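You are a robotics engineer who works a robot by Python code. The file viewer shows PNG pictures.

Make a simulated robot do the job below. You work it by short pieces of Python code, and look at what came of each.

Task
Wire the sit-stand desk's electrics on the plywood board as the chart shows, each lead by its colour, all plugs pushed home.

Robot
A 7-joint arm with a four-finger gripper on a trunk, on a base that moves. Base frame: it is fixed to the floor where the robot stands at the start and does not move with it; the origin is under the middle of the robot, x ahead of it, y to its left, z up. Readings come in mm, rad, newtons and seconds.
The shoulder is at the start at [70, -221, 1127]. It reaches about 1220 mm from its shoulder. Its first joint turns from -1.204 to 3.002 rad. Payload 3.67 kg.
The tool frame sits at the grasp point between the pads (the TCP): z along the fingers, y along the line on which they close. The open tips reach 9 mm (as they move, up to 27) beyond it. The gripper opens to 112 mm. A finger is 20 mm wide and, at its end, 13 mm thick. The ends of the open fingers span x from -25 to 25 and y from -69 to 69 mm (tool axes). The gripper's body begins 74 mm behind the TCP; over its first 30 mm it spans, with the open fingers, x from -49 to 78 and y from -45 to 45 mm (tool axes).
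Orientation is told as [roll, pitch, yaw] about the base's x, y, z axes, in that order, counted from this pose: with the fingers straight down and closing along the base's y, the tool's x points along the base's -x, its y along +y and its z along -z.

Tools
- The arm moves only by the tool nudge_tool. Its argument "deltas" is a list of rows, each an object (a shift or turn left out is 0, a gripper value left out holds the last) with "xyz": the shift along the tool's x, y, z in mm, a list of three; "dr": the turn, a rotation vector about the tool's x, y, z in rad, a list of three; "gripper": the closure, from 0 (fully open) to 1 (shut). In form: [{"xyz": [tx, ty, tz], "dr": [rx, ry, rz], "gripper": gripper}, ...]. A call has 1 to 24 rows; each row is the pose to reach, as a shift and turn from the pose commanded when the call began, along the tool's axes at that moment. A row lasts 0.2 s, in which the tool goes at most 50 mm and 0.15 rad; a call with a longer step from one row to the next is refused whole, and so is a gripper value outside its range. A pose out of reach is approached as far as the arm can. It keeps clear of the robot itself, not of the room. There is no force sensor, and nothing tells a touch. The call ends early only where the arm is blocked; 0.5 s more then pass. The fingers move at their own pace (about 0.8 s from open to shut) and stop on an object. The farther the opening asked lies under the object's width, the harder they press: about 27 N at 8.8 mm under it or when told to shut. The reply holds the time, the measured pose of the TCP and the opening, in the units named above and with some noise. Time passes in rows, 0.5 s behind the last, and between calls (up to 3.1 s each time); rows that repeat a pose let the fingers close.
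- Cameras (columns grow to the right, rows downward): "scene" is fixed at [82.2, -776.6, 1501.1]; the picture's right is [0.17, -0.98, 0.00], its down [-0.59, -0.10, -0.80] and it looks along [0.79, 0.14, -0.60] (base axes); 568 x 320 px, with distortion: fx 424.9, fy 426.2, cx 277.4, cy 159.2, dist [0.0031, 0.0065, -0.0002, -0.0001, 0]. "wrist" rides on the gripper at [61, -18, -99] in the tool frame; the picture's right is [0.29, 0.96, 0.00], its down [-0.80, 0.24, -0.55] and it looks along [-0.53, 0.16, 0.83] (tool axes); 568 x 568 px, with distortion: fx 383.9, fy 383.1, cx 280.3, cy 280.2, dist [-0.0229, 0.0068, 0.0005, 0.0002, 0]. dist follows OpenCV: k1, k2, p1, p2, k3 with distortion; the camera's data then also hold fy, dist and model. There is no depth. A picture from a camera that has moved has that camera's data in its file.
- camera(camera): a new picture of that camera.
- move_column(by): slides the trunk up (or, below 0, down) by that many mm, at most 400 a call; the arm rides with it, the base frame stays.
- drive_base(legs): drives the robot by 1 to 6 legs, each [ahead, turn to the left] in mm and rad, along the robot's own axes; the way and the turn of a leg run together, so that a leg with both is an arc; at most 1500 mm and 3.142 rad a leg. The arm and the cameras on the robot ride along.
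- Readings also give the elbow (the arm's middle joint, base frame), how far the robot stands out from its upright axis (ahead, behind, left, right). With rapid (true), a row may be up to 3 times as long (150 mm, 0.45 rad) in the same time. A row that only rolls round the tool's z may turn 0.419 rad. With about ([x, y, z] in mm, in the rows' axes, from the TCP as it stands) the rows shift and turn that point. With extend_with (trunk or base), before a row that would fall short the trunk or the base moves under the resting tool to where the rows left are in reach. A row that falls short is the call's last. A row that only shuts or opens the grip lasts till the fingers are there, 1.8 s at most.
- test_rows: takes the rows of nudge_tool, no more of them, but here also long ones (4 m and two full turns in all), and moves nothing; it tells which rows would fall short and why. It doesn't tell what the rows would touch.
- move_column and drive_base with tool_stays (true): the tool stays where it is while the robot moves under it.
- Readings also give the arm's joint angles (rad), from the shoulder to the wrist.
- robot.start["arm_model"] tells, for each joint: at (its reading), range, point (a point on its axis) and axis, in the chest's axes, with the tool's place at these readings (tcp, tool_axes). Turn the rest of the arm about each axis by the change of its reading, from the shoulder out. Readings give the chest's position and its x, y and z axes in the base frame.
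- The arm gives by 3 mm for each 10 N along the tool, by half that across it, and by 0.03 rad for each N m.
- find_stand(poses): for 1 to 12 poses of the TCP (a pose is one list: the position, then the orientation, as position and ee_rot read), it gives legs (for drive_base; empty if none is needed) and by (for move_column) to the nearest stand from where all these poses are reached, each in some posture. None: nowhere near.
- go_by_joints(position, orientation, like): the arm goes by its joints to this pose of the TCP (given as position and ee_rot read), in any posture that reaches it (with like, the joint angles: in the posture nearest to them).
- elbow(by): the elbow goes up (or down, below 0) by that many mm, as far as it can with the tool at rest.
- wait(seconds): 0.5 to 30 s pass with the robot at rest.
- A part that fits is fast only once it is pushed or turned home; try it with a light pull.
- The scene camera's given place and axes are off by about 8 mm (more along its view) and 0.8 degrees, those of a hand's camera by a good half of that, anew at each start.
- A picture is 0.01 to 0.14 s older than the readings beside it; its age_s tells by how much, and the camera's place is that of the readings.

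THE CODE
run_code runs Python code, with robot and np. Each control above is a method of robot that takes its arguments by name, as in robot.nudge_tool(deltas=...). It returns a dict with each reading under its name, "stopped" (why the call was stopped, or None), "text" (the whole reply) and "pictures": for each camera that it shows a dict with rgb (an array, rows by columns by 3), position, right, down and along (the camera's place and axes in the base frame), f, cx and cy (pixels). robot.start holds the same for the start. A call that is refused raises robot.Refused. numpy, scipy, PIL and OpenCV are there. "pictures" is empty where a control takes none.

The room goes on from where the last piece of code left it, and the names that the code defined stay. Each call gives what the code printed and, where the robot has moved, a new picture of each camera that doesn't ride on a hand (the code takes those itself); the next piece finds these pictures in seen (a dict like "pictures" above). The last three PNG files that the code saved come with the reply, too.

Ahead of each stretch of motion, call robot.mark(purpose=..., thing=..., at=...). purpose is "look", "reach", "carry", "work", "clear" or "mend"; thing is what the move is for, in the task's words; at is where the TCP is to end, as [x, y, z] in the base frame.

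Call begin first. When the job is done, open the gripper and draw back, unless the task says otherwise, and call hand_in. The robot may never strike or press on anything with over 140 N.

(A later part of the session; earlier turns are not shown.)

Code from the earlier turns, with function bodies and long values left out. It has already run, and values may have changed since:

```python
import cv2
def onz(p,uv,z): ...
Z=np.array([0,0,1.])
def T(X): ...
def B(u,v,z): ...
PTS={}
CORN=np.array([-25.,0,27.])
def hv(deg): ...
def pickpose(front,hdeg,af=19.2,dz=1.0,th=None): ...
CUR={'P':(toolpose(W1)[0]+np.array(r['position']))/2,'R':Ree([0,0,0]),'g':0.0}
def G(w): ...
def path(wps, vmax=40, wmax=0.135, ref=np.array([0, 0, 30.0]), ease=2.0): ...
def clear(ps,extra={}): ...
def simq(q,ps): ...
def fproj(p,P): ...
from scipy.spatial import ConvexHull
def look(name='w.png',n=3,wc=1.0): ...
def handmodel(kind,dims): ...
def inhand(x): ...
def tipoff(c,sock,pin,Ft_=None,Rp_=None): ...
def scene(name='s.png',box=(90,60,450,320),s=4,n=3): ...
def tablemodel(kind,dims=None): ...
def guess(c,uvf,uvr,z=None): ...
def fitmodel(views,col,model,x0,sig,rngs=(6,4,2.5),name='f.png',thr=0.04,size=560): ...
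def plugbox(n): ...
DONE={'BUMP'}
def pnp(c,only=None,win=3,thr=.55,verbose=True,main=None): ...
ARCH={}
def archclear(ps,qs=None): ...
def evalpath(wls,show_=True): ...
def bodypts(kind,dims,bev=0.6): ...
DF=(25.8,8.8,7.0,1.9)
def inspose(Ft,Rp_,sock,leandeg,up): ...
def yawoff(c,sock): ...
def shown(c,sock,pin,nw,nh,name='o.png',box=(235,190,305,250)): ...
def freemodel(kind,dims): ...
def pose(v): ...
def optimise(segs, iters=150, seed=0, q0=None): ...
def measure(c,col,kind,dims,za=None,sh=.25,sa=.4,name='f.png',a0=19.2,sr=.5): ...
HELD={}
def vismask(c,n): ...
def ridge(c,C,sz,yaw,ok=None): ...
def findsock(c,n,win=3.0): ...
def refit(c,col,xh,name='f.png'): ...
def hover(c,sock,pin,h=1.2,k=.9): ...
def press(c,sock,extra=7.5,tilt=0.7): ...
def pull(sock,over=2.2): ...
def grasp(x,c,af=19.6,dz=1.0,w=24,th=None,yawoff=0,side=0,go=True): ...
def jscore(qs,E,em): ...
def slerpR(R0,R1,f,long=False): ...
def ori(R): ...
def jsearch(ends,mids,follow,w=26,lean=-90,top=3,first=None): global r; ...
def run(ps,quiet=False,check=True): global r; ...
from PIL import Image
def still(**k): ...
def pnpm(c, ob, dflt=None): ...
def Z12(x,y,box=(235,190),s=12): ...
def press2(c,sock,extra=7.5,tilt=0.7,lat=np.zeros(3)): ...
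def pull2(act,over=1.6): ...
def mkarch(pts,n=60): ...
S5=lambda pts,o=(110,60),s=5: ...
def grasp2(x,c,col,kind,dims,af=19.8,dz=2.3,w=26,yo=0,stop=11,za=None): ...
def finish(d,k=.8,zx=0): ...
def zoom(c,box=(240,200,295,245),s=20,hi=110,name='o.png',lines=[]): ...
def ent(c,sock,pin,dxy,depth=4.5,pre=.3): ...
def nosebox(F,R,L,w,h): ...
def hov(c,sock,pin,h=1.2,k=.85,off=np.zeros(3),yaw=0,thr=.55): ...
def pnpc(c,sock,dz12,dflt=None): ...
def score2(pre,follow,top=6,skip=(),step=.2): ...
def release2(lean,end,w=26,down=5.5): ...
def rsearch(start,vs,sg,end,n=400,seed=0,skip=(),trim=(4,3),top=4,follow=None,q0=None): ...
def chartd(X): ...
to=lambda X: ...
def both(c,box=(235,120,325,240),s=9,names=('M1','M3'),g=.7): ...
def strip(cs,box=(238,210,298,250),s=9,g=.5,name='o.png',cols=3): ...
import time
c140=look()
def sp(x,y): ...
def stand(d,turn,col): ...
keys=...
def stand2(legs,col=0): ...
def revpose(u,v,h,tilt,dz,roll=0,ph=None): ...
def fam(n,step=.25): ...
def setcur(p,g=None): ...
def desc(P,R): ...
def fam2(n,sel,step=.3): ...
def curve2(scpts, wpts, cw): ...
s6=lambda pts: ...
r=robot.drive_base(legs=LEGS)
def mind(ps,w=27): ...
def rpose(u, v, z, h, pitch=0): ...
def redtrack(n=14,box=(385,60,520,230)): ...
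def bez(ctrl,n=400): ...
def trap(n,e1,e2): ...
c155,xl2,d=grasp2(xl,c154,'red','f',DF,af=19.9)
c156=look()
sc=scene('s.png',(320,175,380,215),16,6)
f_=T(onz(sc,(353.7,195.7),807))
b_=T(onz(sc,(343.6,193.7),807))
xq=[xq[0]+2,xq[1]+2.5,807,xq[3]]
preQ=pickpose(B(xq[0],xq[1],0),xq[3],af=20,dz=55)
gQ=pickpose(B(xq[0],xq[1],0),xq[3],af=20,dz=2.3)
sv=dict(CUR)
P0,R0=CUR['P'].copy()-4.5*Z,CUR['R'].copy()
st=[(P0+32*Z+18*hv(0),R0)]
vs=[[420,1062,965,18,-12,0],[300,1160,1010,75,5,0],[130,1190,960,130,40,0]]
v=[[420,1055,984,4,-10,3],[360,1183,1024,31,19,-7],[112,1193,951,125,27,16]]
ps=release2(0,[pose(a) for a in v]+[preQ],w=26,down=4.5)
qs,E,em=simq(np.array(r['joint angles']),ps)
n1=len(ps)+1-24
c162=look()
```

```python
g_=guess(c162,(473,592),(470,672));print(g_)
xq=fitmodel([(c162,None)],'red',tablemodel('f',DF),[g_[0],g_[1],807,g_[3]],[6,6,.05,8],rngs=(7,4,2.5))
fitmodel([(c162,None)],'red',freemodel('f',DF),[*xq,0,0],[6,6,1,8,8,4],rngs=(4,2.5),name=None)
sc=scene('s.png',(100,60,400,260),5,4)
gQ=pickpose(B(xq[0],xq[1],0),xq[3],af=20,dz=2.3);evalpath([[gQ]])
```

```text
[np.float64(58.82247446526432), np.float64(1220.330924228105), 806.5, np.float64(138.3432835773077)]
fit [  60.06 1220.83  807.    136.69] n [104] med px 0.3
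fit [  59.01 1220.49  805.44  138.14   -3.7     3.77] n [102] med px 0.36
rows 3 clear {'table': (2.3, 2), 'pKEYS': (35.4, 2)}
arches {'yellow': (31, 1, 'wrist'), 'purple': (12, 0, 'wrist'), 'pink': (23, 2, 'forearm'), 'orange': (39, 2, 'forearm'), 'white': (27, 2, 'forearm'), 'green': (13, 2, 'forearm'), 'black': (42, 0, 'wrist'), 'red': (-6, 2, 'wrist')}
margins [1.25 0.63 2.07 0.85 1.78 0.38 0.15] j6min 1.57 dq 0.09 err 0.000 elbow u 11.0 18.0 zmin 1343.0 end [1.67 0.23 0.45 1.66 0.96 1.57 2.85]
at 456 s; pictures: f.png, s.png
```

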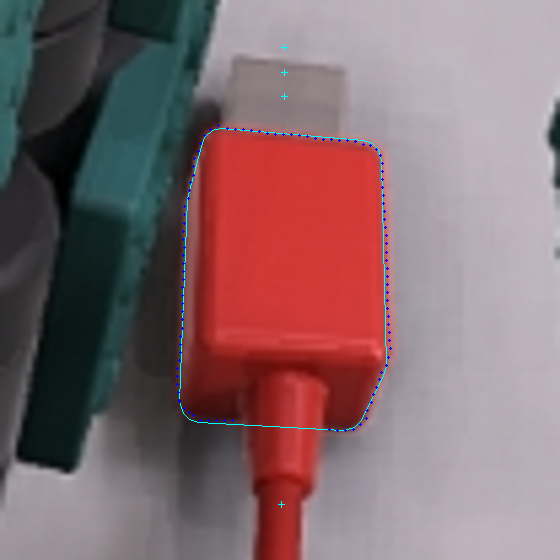

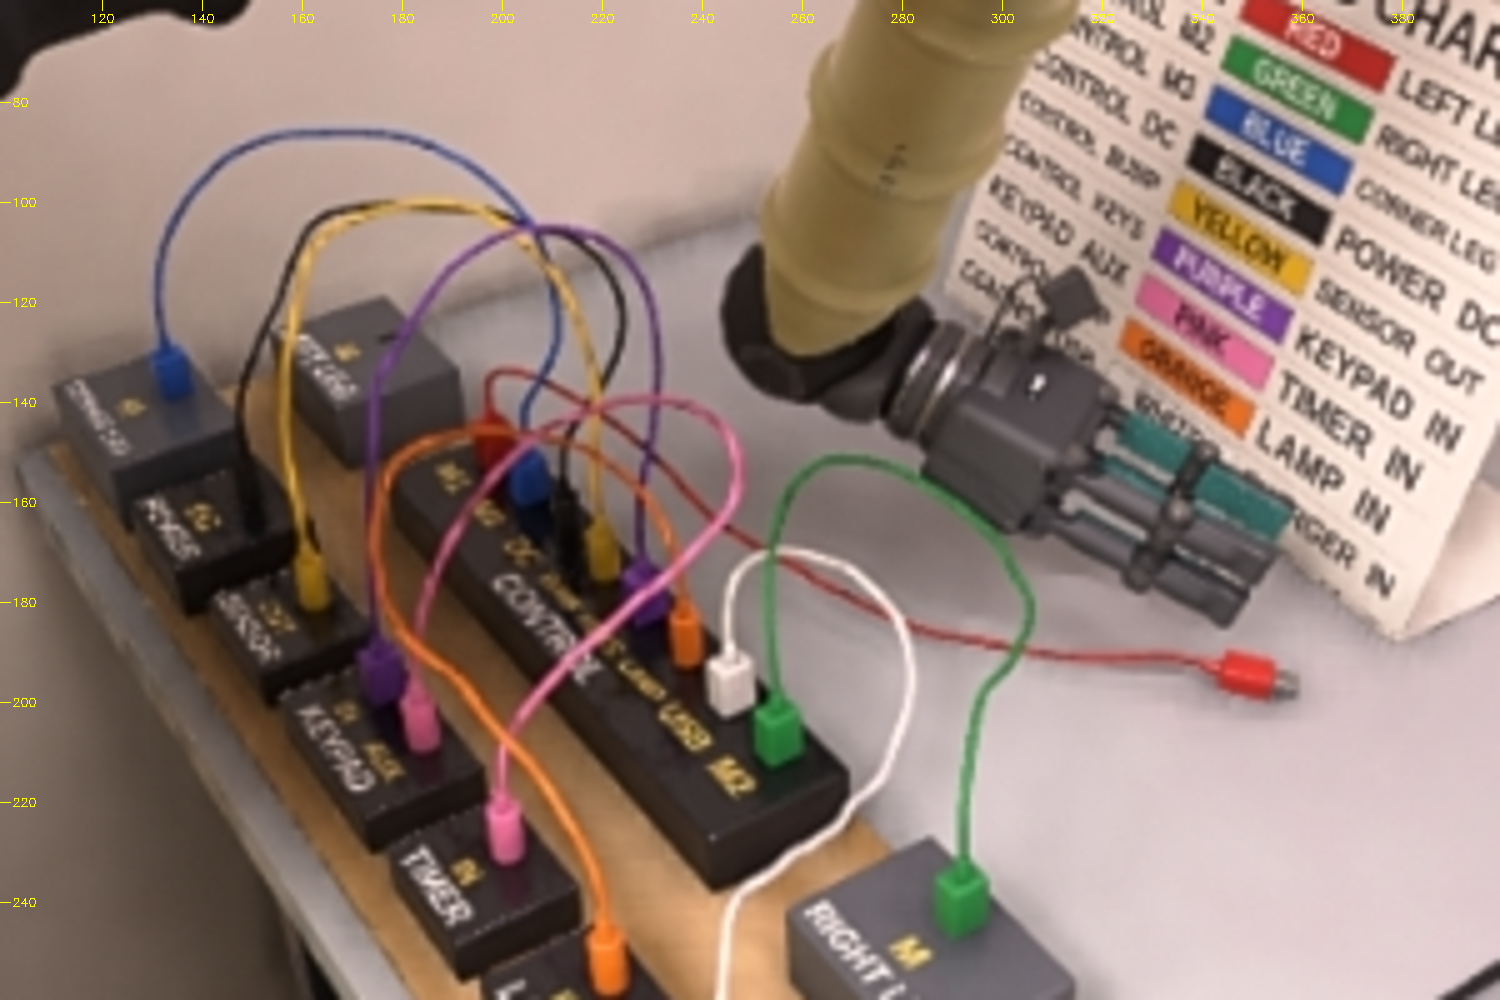

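```python
xq[3]=137.5
c163,xq2,d=grasp2(xq,c162,'red','f',DF,af=20.0,stop=13)
xq3=fitmodel([(c163,c163['w'])],'red',freemodel('f',DF),[*xq2,0,0],[6,6,1.5,8,8,8],rngs=(4,2.5))
strip([c155,c163],box=(195,220,305,380),s=6,g=.8,cols=2)
sc=scene('s.png',(320,175,380,215),16,6)
```

```text
rows 4 clear {'table': (15.3, 3)}
t 456.7 n 4 uvz [  86.9 1195.1  847.5] err [-0.  -2.2 -0.8] [ 0.  3. -2.] w 25.8 q [1.7  0.24 0.44 1.68 0.98 1.58 2.85] elb [  16. 1029. 1356.] 
still 1 6.8
fit [  60.03 1220.21  807.01  137.36] n [118] med px 0.36
left to go [ -0.14   0.51 -12.48]
fit [  61.5  1219.1   807.54  138.2     0.25   11.36] n [120] med px 0.17
at 457 s; pictures: scene, f.png, o.png, s.png
```

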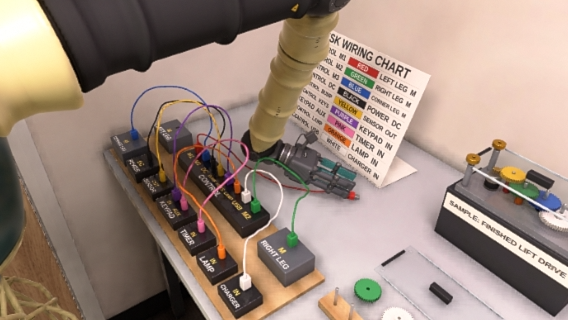

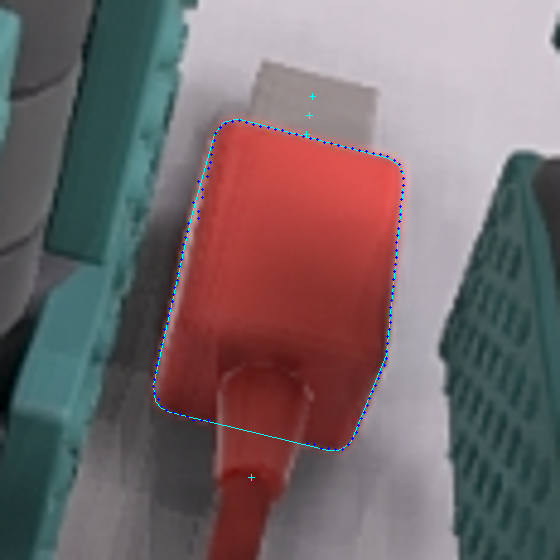

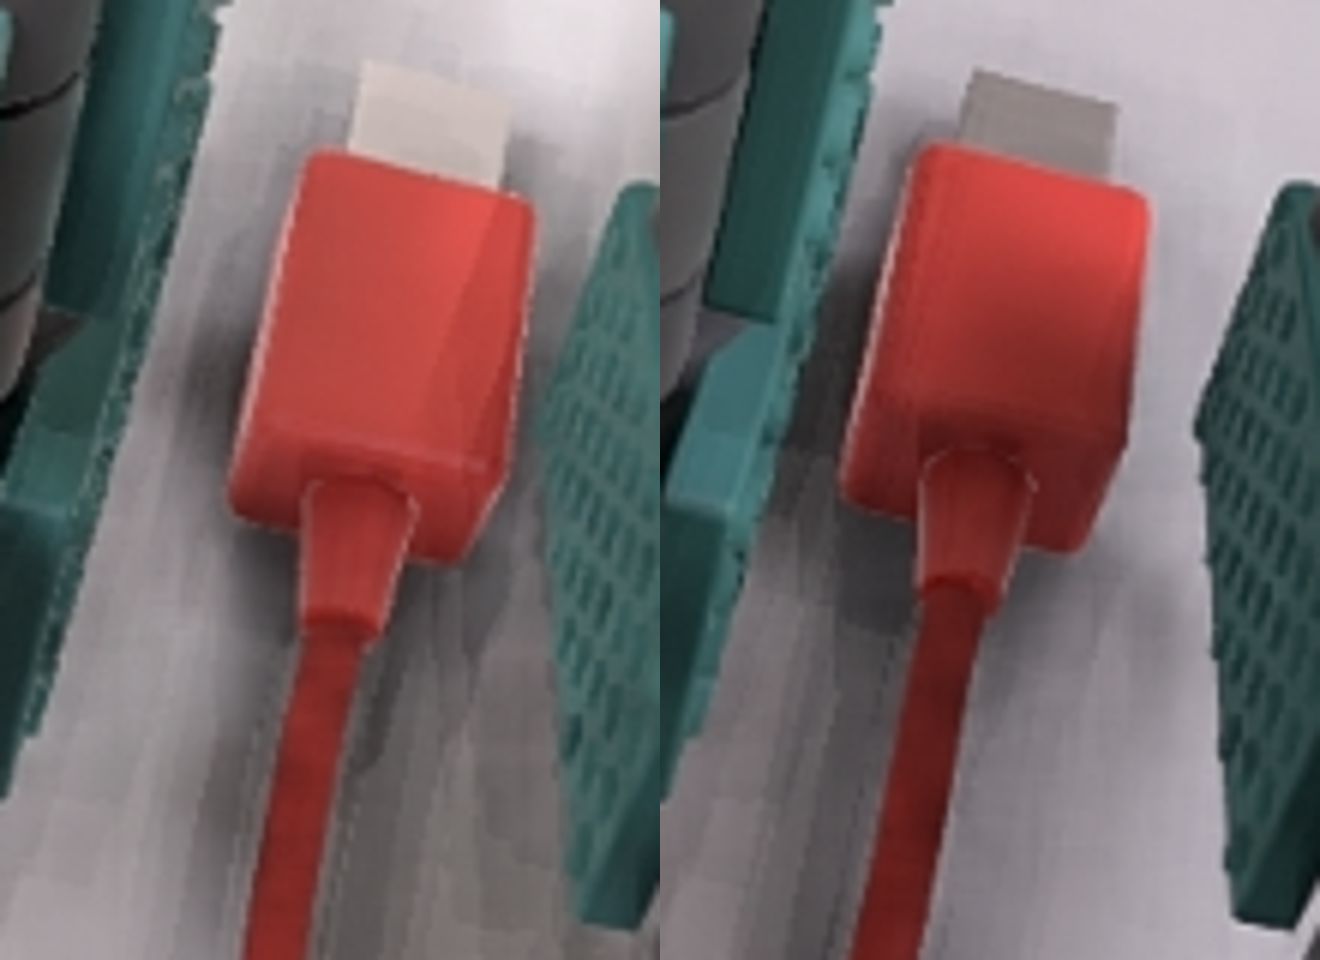

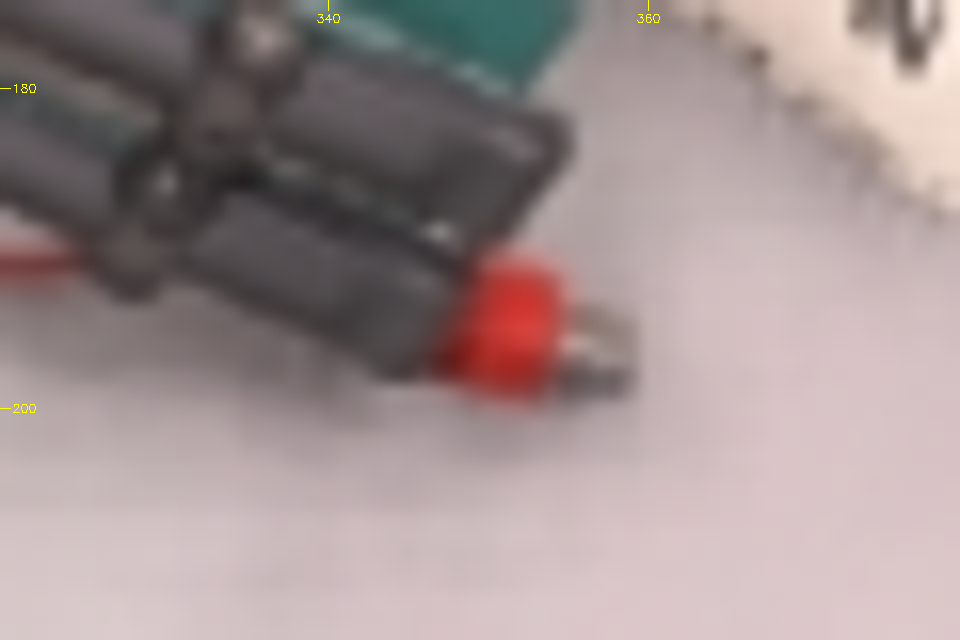

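```python
xq4=fitmodel([(c163,c163['w'])],'red',freemodel('f',DF),[xq3[0],xq3[1],806.6,138,0,12.5],[6,6,.5,8,1,3],rngs=(4,2.5),name=None)
F_,Rw,_,_=freemodel('f',DF)([*xq4[:4],0,12.3],c163)
Fs,Rs=inhand([20.2,4.4,0,21,0,0]);Rg=Rw@Rs.T;Pg=F_-Rg@Fs
print(desc(Pg,Rg),T(Pg+Rg@CORN).round(1),'now',T(c163['Pt']+c163['Rt']@CORN).round(1))
e=c163['Pt']-CUR['P'];print(T(e))
ps=path([(Pg-e,Rg,G(26))],vmax=12,wmax=.08,ref=CORN,ease=1.5);evalpath([[(Pg-e,Rg,G(26))]])
run(ps+[(ps[-1][0],ps[-1][1],1.0)])
still();c164=look()
HELD.update(kind='f',dims=DF,nose=(11,5.9,3.9))
xh=fitmodel([(c164,c164['w'])],'red',handmodel('f',DF),[20.2,4.4,-.6,21,0,0],[3,.6,.7,2,1.5,.7],rngs=(6,4,2.5))
strip([c156,c164,c140],box=(215,200,305,330),s=6,g=.8,cols=3)
```

```text
fit [  61.32 1219.29  807.24  138.03    0.55   11.03] n [120] med px 0.17
([62.0, 1219.0, 809.0], 138, 57) [  76.7 1205.5  807.2] now [  75.  1206.2  814.8]
[-0.004 -2.123 -0.522]
rows 4 clear {'table': (7.8, 3)}
arches {'yellow': (35, 0, 'wrist'), 'purple': (13, 0, 'wrist'), 'pink': (29, 0, 'forearm'), 'white': (37, 0, 'forearm'), 'green': (21, 0, 'forearm'), 'red': (6, 0, 'wrist')}
margins [1.23 0.65 2.07 0.81 1.85 0.45 0.17] j6min 1.41 dq 0.06 err 0.000 elbow u -29.0 12.0 zmin 1357.0 end [1.74 0.33 0.5  1.71 1.01 1.41 2.76]
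t 458.6 n 6 uvz [  82.2 1199.8  842.3] err [-1.1 -1.9 -1.2] [-3.  6.  6.] w 17.8 q [1.73 0.33 0.5  1.71 1.   1.41 2.77] elb [ -29. 1030. 1372.] 
still 3 3.8
fit [19.99  4.49 -0.06 21.88  0.92 -0.51] n [80] med px 0.19
at 459 s; pictures: scene, w.png, f.png, o.png
```

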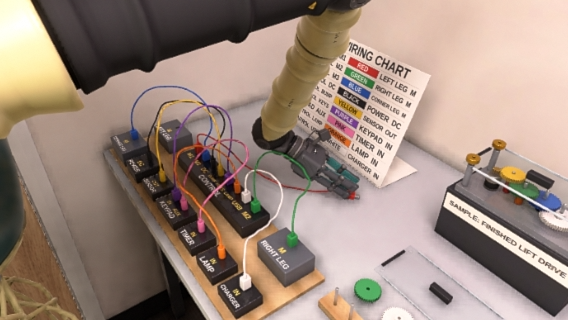

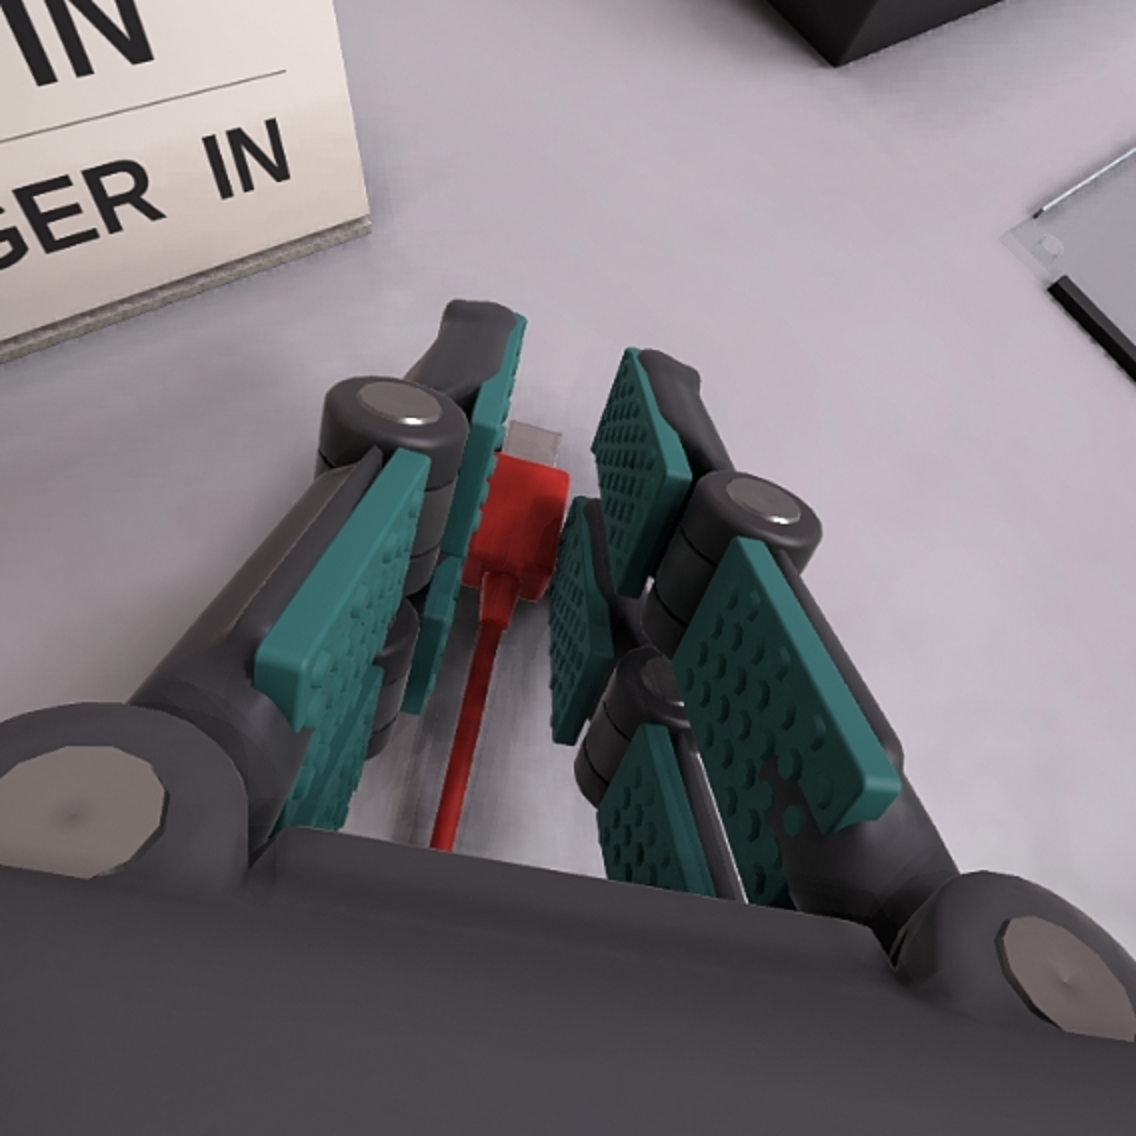

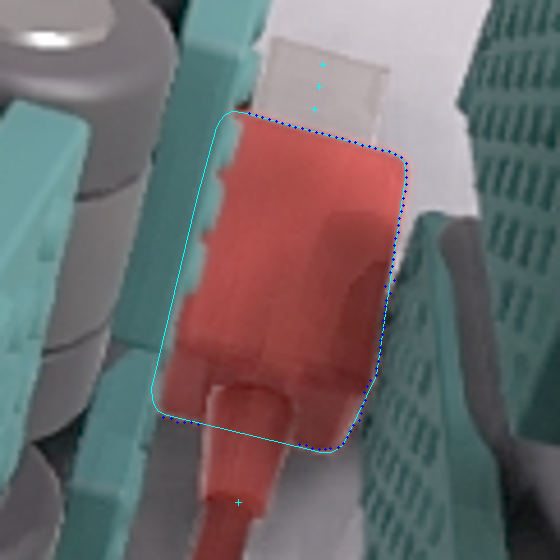

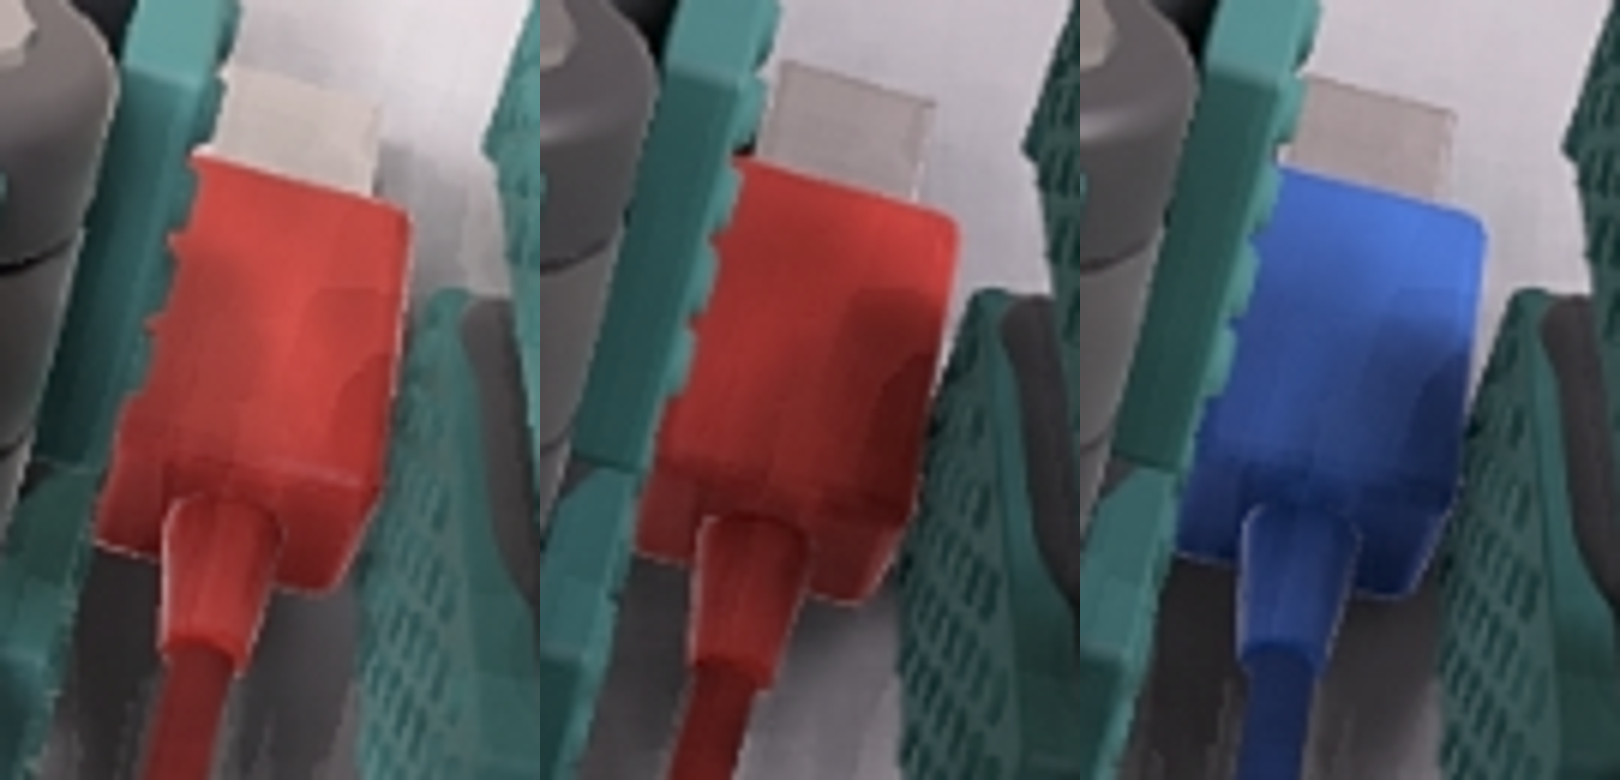

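```python
def edgeline(c,p0,p1,nrm_len=2.5,ch=None,n=9,sign=0):
    # subpixel edge points across the segment p0-p1
    g=c['rgb'].astype('f');g=g.mean(2) if ch is None else g@np.array(ch,'f');d=(p1-p0)/np.linalg.norm(p1-p0);nn=np.array([-d[1],d[0]]);t=np.arange(-nrm_len,nrm_len+.01,.1)
    from scipy.ndimage import map_coordinates,gaussian_filter1d
    pr=np.mean([map_coordinates(g,[(p0+(p1-p0)*s)[1]+t*nn[1],(p0+(p1-p0)*s)[0]+t*nn[0]],order=3) for s in np.linspace(.2,.8,n)],0);dg=gaussian_filter1d(pr,3,order=1);dg=np.abs(dg) if sign==0 else dg*sign
    k=np.argmax(dg[3:-3])+3;return t[k],dg[k]
def plugpts(c,x):
    F,Rp_=inhand(x);return lambda a,y,n:fproj(c,c['Pt']+c['Rt']@(F+Rp_@np.array([a,y,n])))
def ov(c,x,box=(215,200,305,330),s=8):
    f=plugpts(c,x);a=np.array(Image.fromarray((255*(c['rgb']/255.)**.7).astype('uint8')).crop(box).resize(((box[2]-box[0])*s,(box[3]-box[1])*s),Image.BICUBIC));to=lambda P:((np.array(P)-np.array(box[:2])+.5)*s-.5).round().astype(np.int32)
    cv2.polylines(a,[to([f(2.5,-5.9,3.9),f(11.4,-5.9,3.9),f(11.4,5.9,3.9),f(2.5,5.9,3.9)])],False,(0,255,255),1)
    for aa,rr in((-25.8,3.9),(-35.8,2.7)):cv2.polylines(a,[to([f(aa,rr*np.cos(t),rr*np.sin(t)) for t in np.linspace(0,6.29,30)])],False,(0,255,255),1)
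    cv2.polylines(a,[to([f(-25.3,-7.5,6.5),f(-25.3,7.5,6.5)])],False,(0,255,255),1)
    F,Rp_=inhand(x);uv=fproj(c,c['Pt']+(F+bodypts('f',DF)@Rp_.T)@c['Rt'].T);cv2.polylines(a,[to(uv[ConvexHull(uv).vertices])],True,(0,255,0),1)
    return a
xs={}
for a0 in(21.9,23.5,25.):
    xs[a0]=fitmodel([(c164,c164['w'])],'red',handmodel('f',DF),[20.,4.4,-.1,a0,.9,-.5],[3,1.5,.7,.05,1.5,.7],rngs=(4,2.5),name=None)
Image.fromarray(np.hstack([ov(c156,np.array([20.36,4.42,-0.63,20.72,-0.63,-0.08])),ov(c164,xs[23.5])])).save('o.png')
Image.fromarray(np.hstack([ov(c164,xs[21.9]),ov(c164,xs[25.])])).save('f.png')
```

```text
fit [20.49  3.95  0.13 21.9   1.13 -0.91] n [79] med px 0.13
fit [20.38  4.26  0.08 23.5   1.01 -0.92] n [81] med px 0.14
fit [20.74  4.06  0.11 25.    0.72 -0.83] n [80] med px 0.16
at 459 s; pictures: o.png, f.png
```

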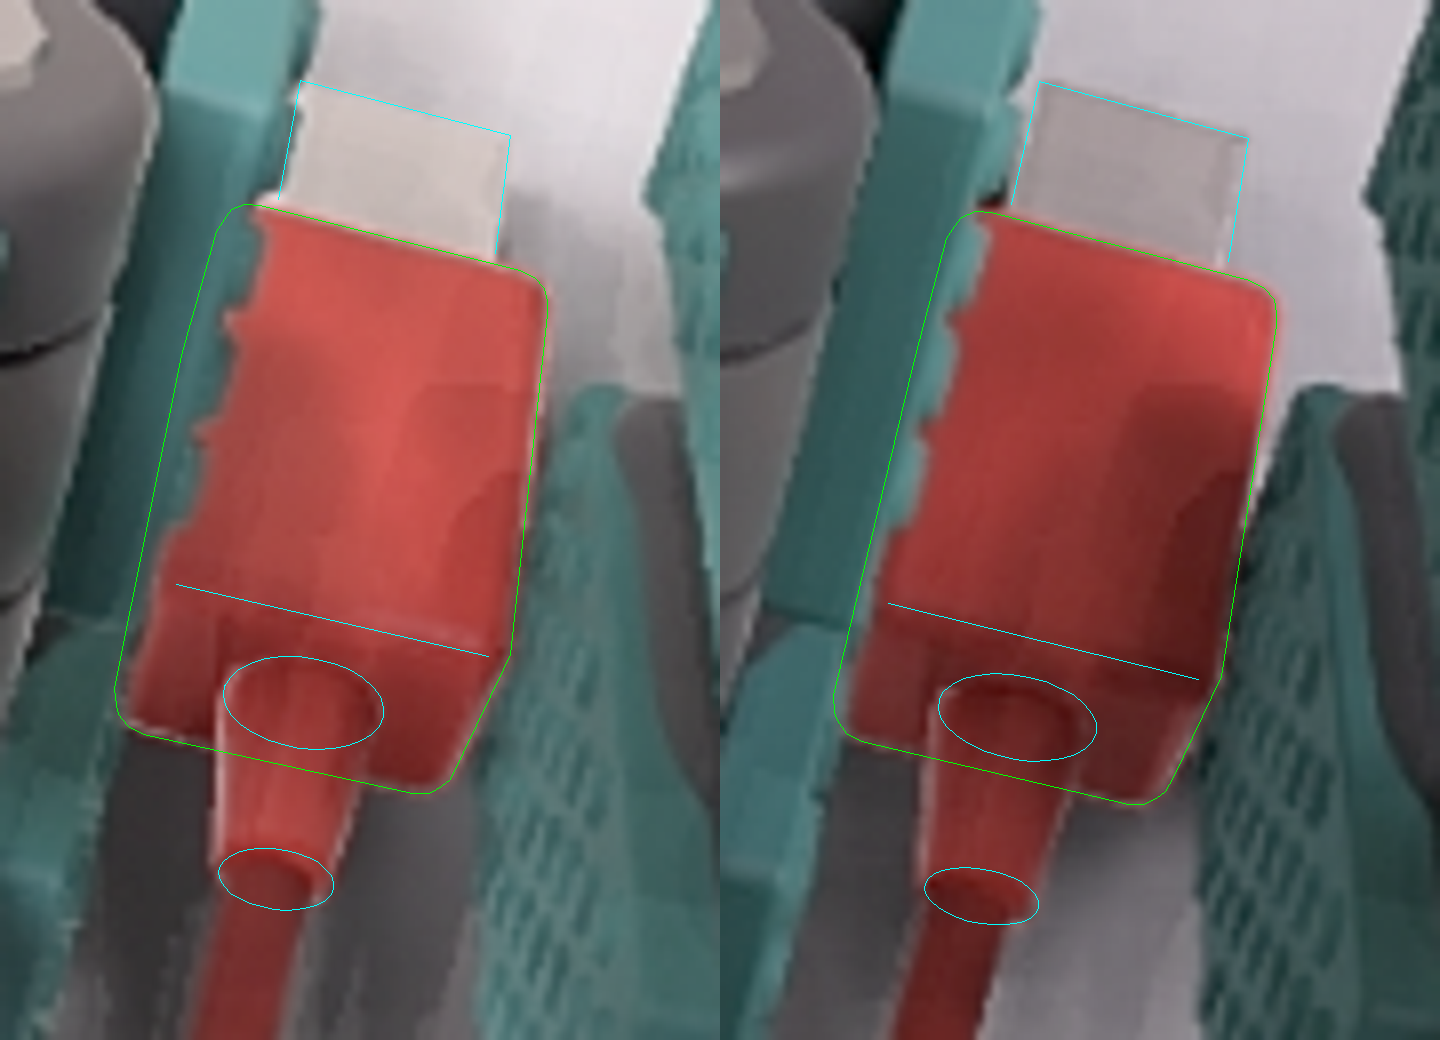

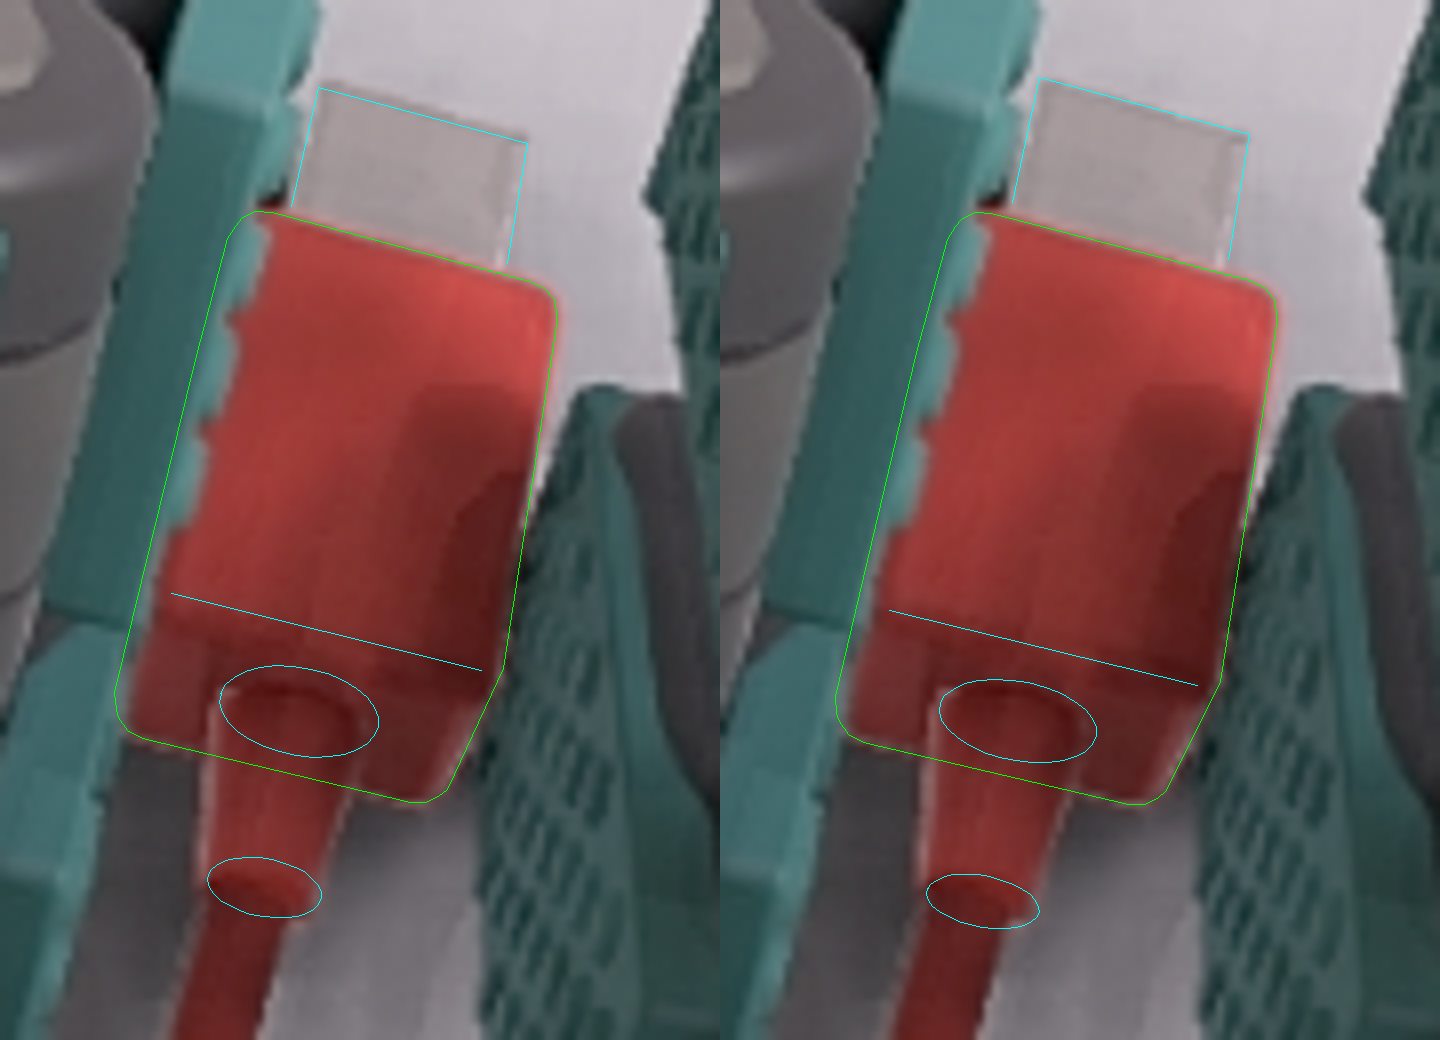

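```python
xh=xs[25.].copy();xh[1]=4.15;Ft,Rp=inhand(xh)
xa=xh.copy();xa[3]=24.;Fa,Ra=inhand(xa)
def insL(up):
    P,R=inspose(Fa,Ra,PTS['LLEG'],180.3,up);tip=P+R@(Ft+11.4*Rp[:,0]);return P+(PTS['LLEG']-tip)*[1,1,0],R
endL=insL(19);homeL=insL(-6);clear([(*insL(0),1.0)]);print(desc(*endL))
st=[(CUR['P']+28*Z+8*hv(-42),CUR['R'])]
vs=[[135,1192,935,135,28,0],[295,1180,985,72,0,0],[440,1155,990,0,-5,0],[512,1130,965,-72,-12,0],[532,1085,925,-132,-20,0],[533,1025,892,-168,-23,0]]
sg=[[15,10,12,10,8,8],[20,12,15,12,8,8],[15,12,15,12,8,8],[8,10,12,10,8,8],[4,8,8,8,5,6],[2,6,4,5,3,4]]
t0=time.time();o=rsearch(st,vs,sg,[endL],n=220,skip=('black','blue','red','yellow'),trim=(4,5),follow=[[homeL]]);print(time.time()-t0)
w_=st+[pose(a) for a in o[0][1]]+[endL];ps,qs=evalpath([w_]);print(qs[::3].round(2))
```

```text
rows 1 clear {'lleg': (0.5, 0)}
([532.0, 969.0, 877.0], -179, 24)
-0.14 [[130.0, 1192.0, 936.0, 132.0, 28.0, 1.0], [291.0, 1180.0, 990.0, 72.0, -1.0, 0.0], [442.0, 1155.0, 990.0, -0.0, -4.0, 0.0], [512.0, 1130.0, 965.0, -66.0, -12.0, -3.0], [532.0, 1085.0, 921.0, -132.0, -20.0, 0.0], [533.0, 1027.0, 892.0, -168.0, -24.0, 1.0]] [0.23, 0.6, 0.18, -153.0, 87.0, 1375.0, 48, 39, 68] [ 1.71  0.27  0.97  1.85  1.34  0.6  -2.72] [0.29, 0.59, 0.02, 16.0, 19.0, 1358.0]
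-0.15 [[135.0, 1192.0, 935.0, 135.0, 28.0, 0.0], [295.0, 1180.0, 985.0, 72.0, 0.0, 0.0], [440.0, 1155.0, 990.0, 0.0, -5.0, 0.0], [512.0, 1130.0, 965.0, -72.0, -12.0, 0.0], [532.0, 1085.0, 925.0, -132.0, -20.0, 0.0], [533.0, 1025.0, 892.0, -168.0, -23.0, 0.0]] [0.23, 0.63, 0.17, -143.0, 91.0, 1363.0, 49, 38, 74] [ 1.69  0.29  1.    1.85  1.33  0.63 -2.73] [0.27, 0.62, 0.02, 9.0, 11.0, 1346.0]
-0.15 [[135.0, 1192.0, 935.0, 135.0, 28.0, 0.0], [295.0, 1174.0, 985.0, 72.0, 2.0, 0.0], [444.0, 1153.0, 989.0, 0.0, -5.0, 0.0], [512.0, 1137.0, 958.0, -70.0, -12.0, 0.0], [532.0, 1082.0, 926.0, -132.0, -20.0, 0.0], [534.0, 1025.0, 892.0, -166.0, -24.0, 0.0]] [0.23, 0.61, 0.17, -143.0, 96.0, 1372.0, 48, 35, 70] [ 1.71  0.27  0.98  1.85  1.34  0.61 -2.73] [0.28, 0.6, 0.02, 14.0, 17.0, 1354.0]
-0.15 [[133.0, 1192.0, 935.0, 135.0, 31.0, 2.0], [295.0, 1180.0, 987.0, 72.0, 3.0, -0.0], [440.0, 1153.0, 990.0, 1.0, -5.0, 0.0], [512.0, 1130.0, 968.0, -72.0, -7.0, -4.0], [532.0, 1085.0, 925.0, -132.0, -22.0, 0.0], [533.0, 1028.0, 893.0, -165.0, -22.0, 0.0]] [0.23, 0.61, 0.18, -137.0, 68.0, 1372.0, 48, 52, 71] [ 1.71  0.27  0.98  1.85  1.34  0.61 -2.73] [0.28, 0.6, 0.02, 14.0, 17.0, 1355.0]
53.689019441604614
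rows 48 clear {'table': (17.4, 0), 'lleg': (19.5, 47), 'wallL': (39.2, 30)}
arches {'yellow': (-13, 47, 'camera'), 'purple': (17, 0, 'wrist'), 'green': (29, 0, 'forearm'), 'black': (-10, 47, 'fingers'), 'blue': (-19, 46, 'body'), 'red': (28, 47, 'camera')}
margins [0.96 0.53 1.45 0.63 0.97 0.59 0.24] j6min 0.60 dq 0.18 err 0.000 elbow u -153.0 87.0 zmin 1375.0 end [ 1.71  0.27  0.97  1.85  1.34  0.6  -2.72]
[[ 1.75  0.33  0.5   1.72  1.02  1.42  2.76]
 [ 1.94  0.48  0.61  1.87  1.16  1.25  2.54]
 [ 2.01  0.57  0.7   1.86  1.38  1.09  2.12]
 [ 1.99  0.55  0.8   1.78  1.59  1.04  1.61]
 [ 1.92  0.51  0.92  1.64  1.82  1.1   1.09]
 [ 1.85  0.43  1.    1.52  1.89  1.18  0.67]
 [ 1.81  0.34  1.05  1.46  1.88  1.23  0.32]
 [ 1.79  0.25  1.09  1.4   1.86  1.27 -0.03]
 [ 1.77  0.2   1.12  1.39  1.8   1.28 -0.37]
 [ 1.77  0.15  1.11  1.41  1.72  1.27 -0.68]
 [ 1.76  0.13  1.11  1.45  1.63  1.22 -0.98]
 [ 1.77  0.15  1.09  1.54  1.53  1.14 -1.27]
 [ 1.76  0.17  1.06  1.62  1.42  1.03 -1.56]
 [ 1.76  0.2   1.03  1.69  1.34  0.92 -1.88]
 [ 1.74  0.25  1.01  1.74  1.31  0.77 -2.25]
 [ 1.72  0.28  0.98  1.8   1.36  0.63 -2.65]]
at 459 s; pictures: none, as the robot has not moved
```

```python
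psL=path(w_,vmax=34,wmax=.13,ease=2.5);print(len(psL));n2=len(psL)-15
robot.mark(purpose='carry',thing='red plug to LEFT LEG',at=endL[0].round().tolist())
run(psL[:n2]);print(desc(CUR['P'],CUR['R']))
c165=look(n=1);sc=scene('s.png',(100,20,330,200),6,2)
```

```text
51
t 462.9 n 18 uvz [ 346.4 1186.2 1032. ] err [-0.6 -0.8 -0.8] [-0.  6.  1.] w 17.8 q [1.84 0.4  1.01 1.51 1.89 1.18 0.57] elb [ -58. 1020. 1439.] 
t 466.8 n 18 uvz [ 516.3 1098.8  996. ] err [-2.2 -2.  -0.4] [-1.  3.  3.] w 18.3 q [ 1.78  0.14  1.07  1.55  1.53  1.13 -1.26] elb [  81. 1013. 1413.] 
([517.0, 1123.0, 958.0], -80, 14)
at 467 s; pictures: scene, w.png, s.png
```

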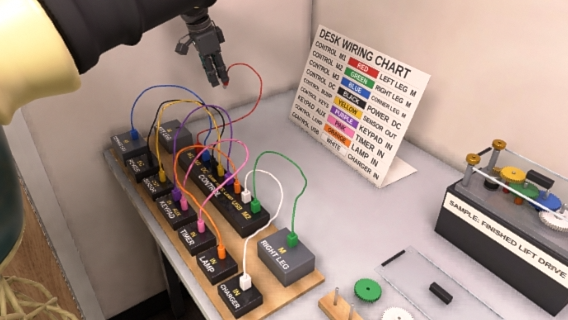

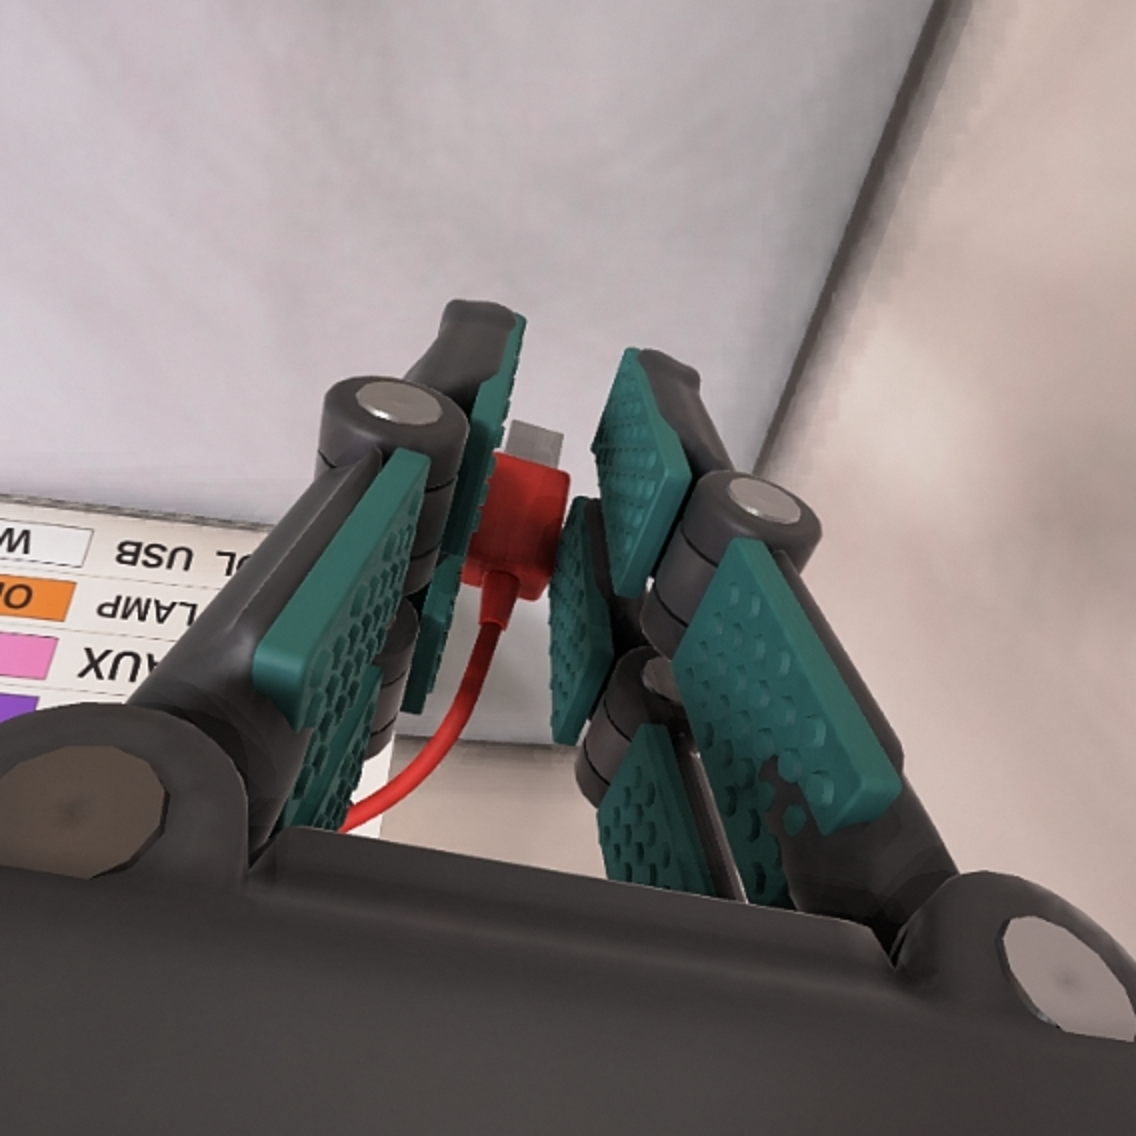

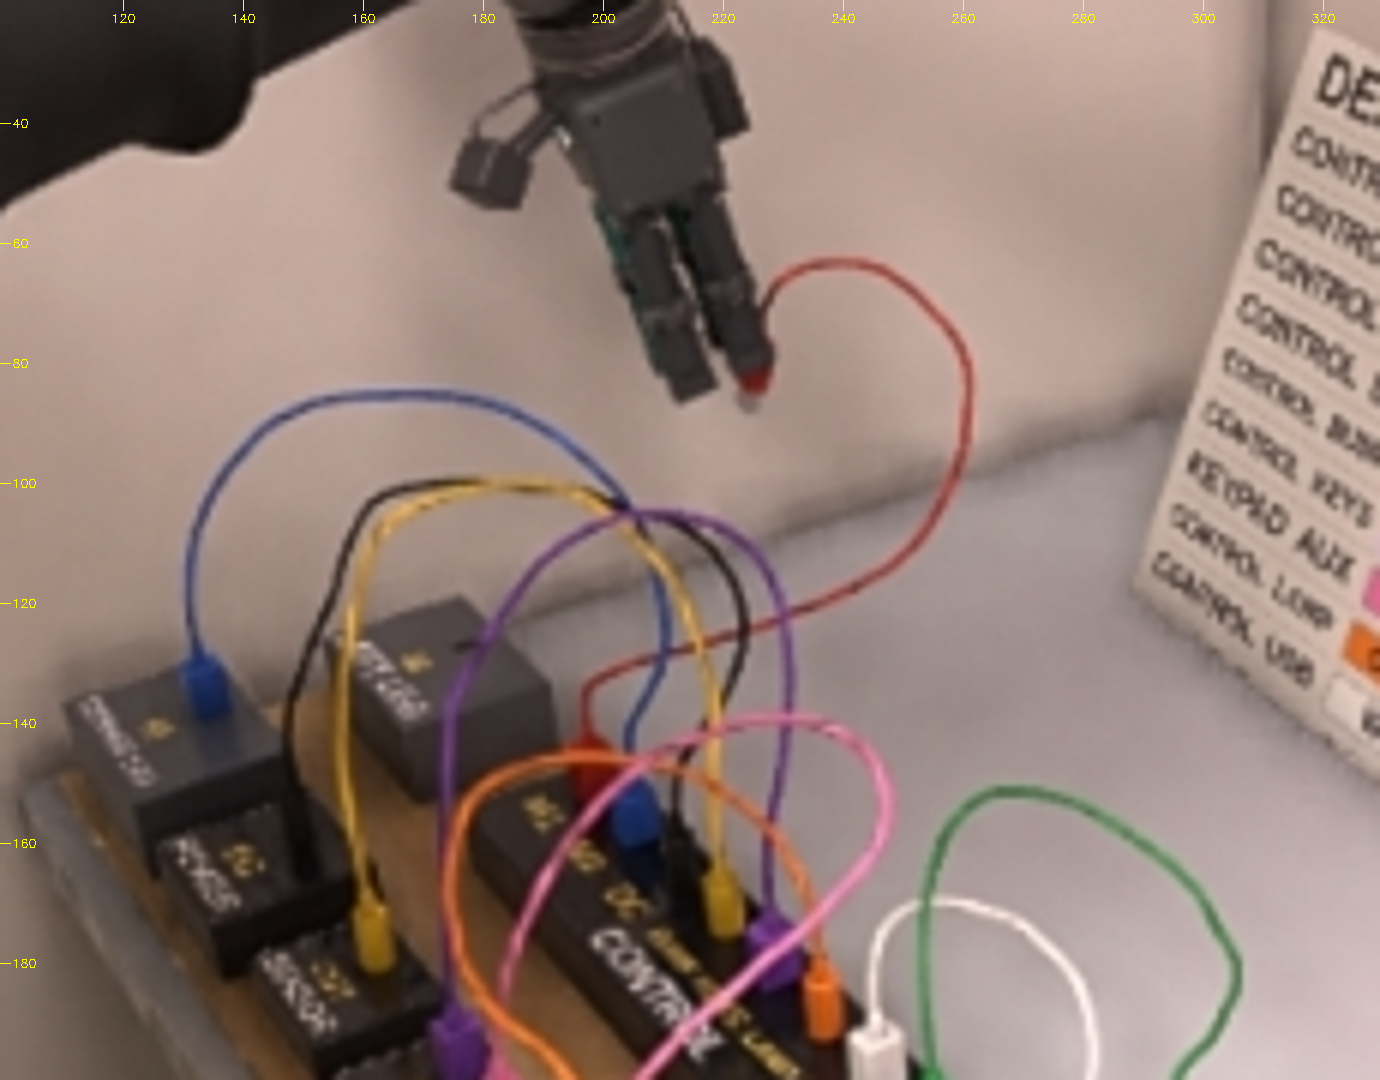

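```python
run(psL[n2:]+[psL[-1]])
still();c166=pnp(look(),main='LLEG',win=4.5,thr=.4,only=['LLEG']);X,ax=tipoff(c166,'LLEG',11.4);yawoff(c166,'LLEG')
xh2=fitmodel([(c166,c166['w'])],'red',handmodel('f',DF),xh,[1,.3,.5,.7,1,1],rngs=(4,2.5),name=None)
Image.fromarray(np.hstack([ov(c166,xh),ov(c166,xh2)])).save('f.png')
shown(c166,'LLEG',11.4,5.9,3.9,box=(235,165,305,245))
```

```text
t 470.5 n 16 uvz [503.2 963.5 909.6] err [ 0.5 -4.5 -1.8] [-2.  4. -3.] w 18.3 q [ 1.72  0.26  0.95  1.85  1.32  0.59 -2.69] elb [  19. 1026. 1378.] 
still 0 1.9
pnp shift [-1.04 -0.83 -0.95] [ 0.1 -0.3  0. ] {'LLEG': [0.0, -0.0]}
tip [-0.61 -3.12  5.26] axis [-0.015  0.001 -1.   ]
yaw off 0.19
fit [20.95  4.08  0.2  25.01  1.53  0.44] n [79] med px 0.17
at 471 s; pictures: scene, w.png, f.png, o.png
```

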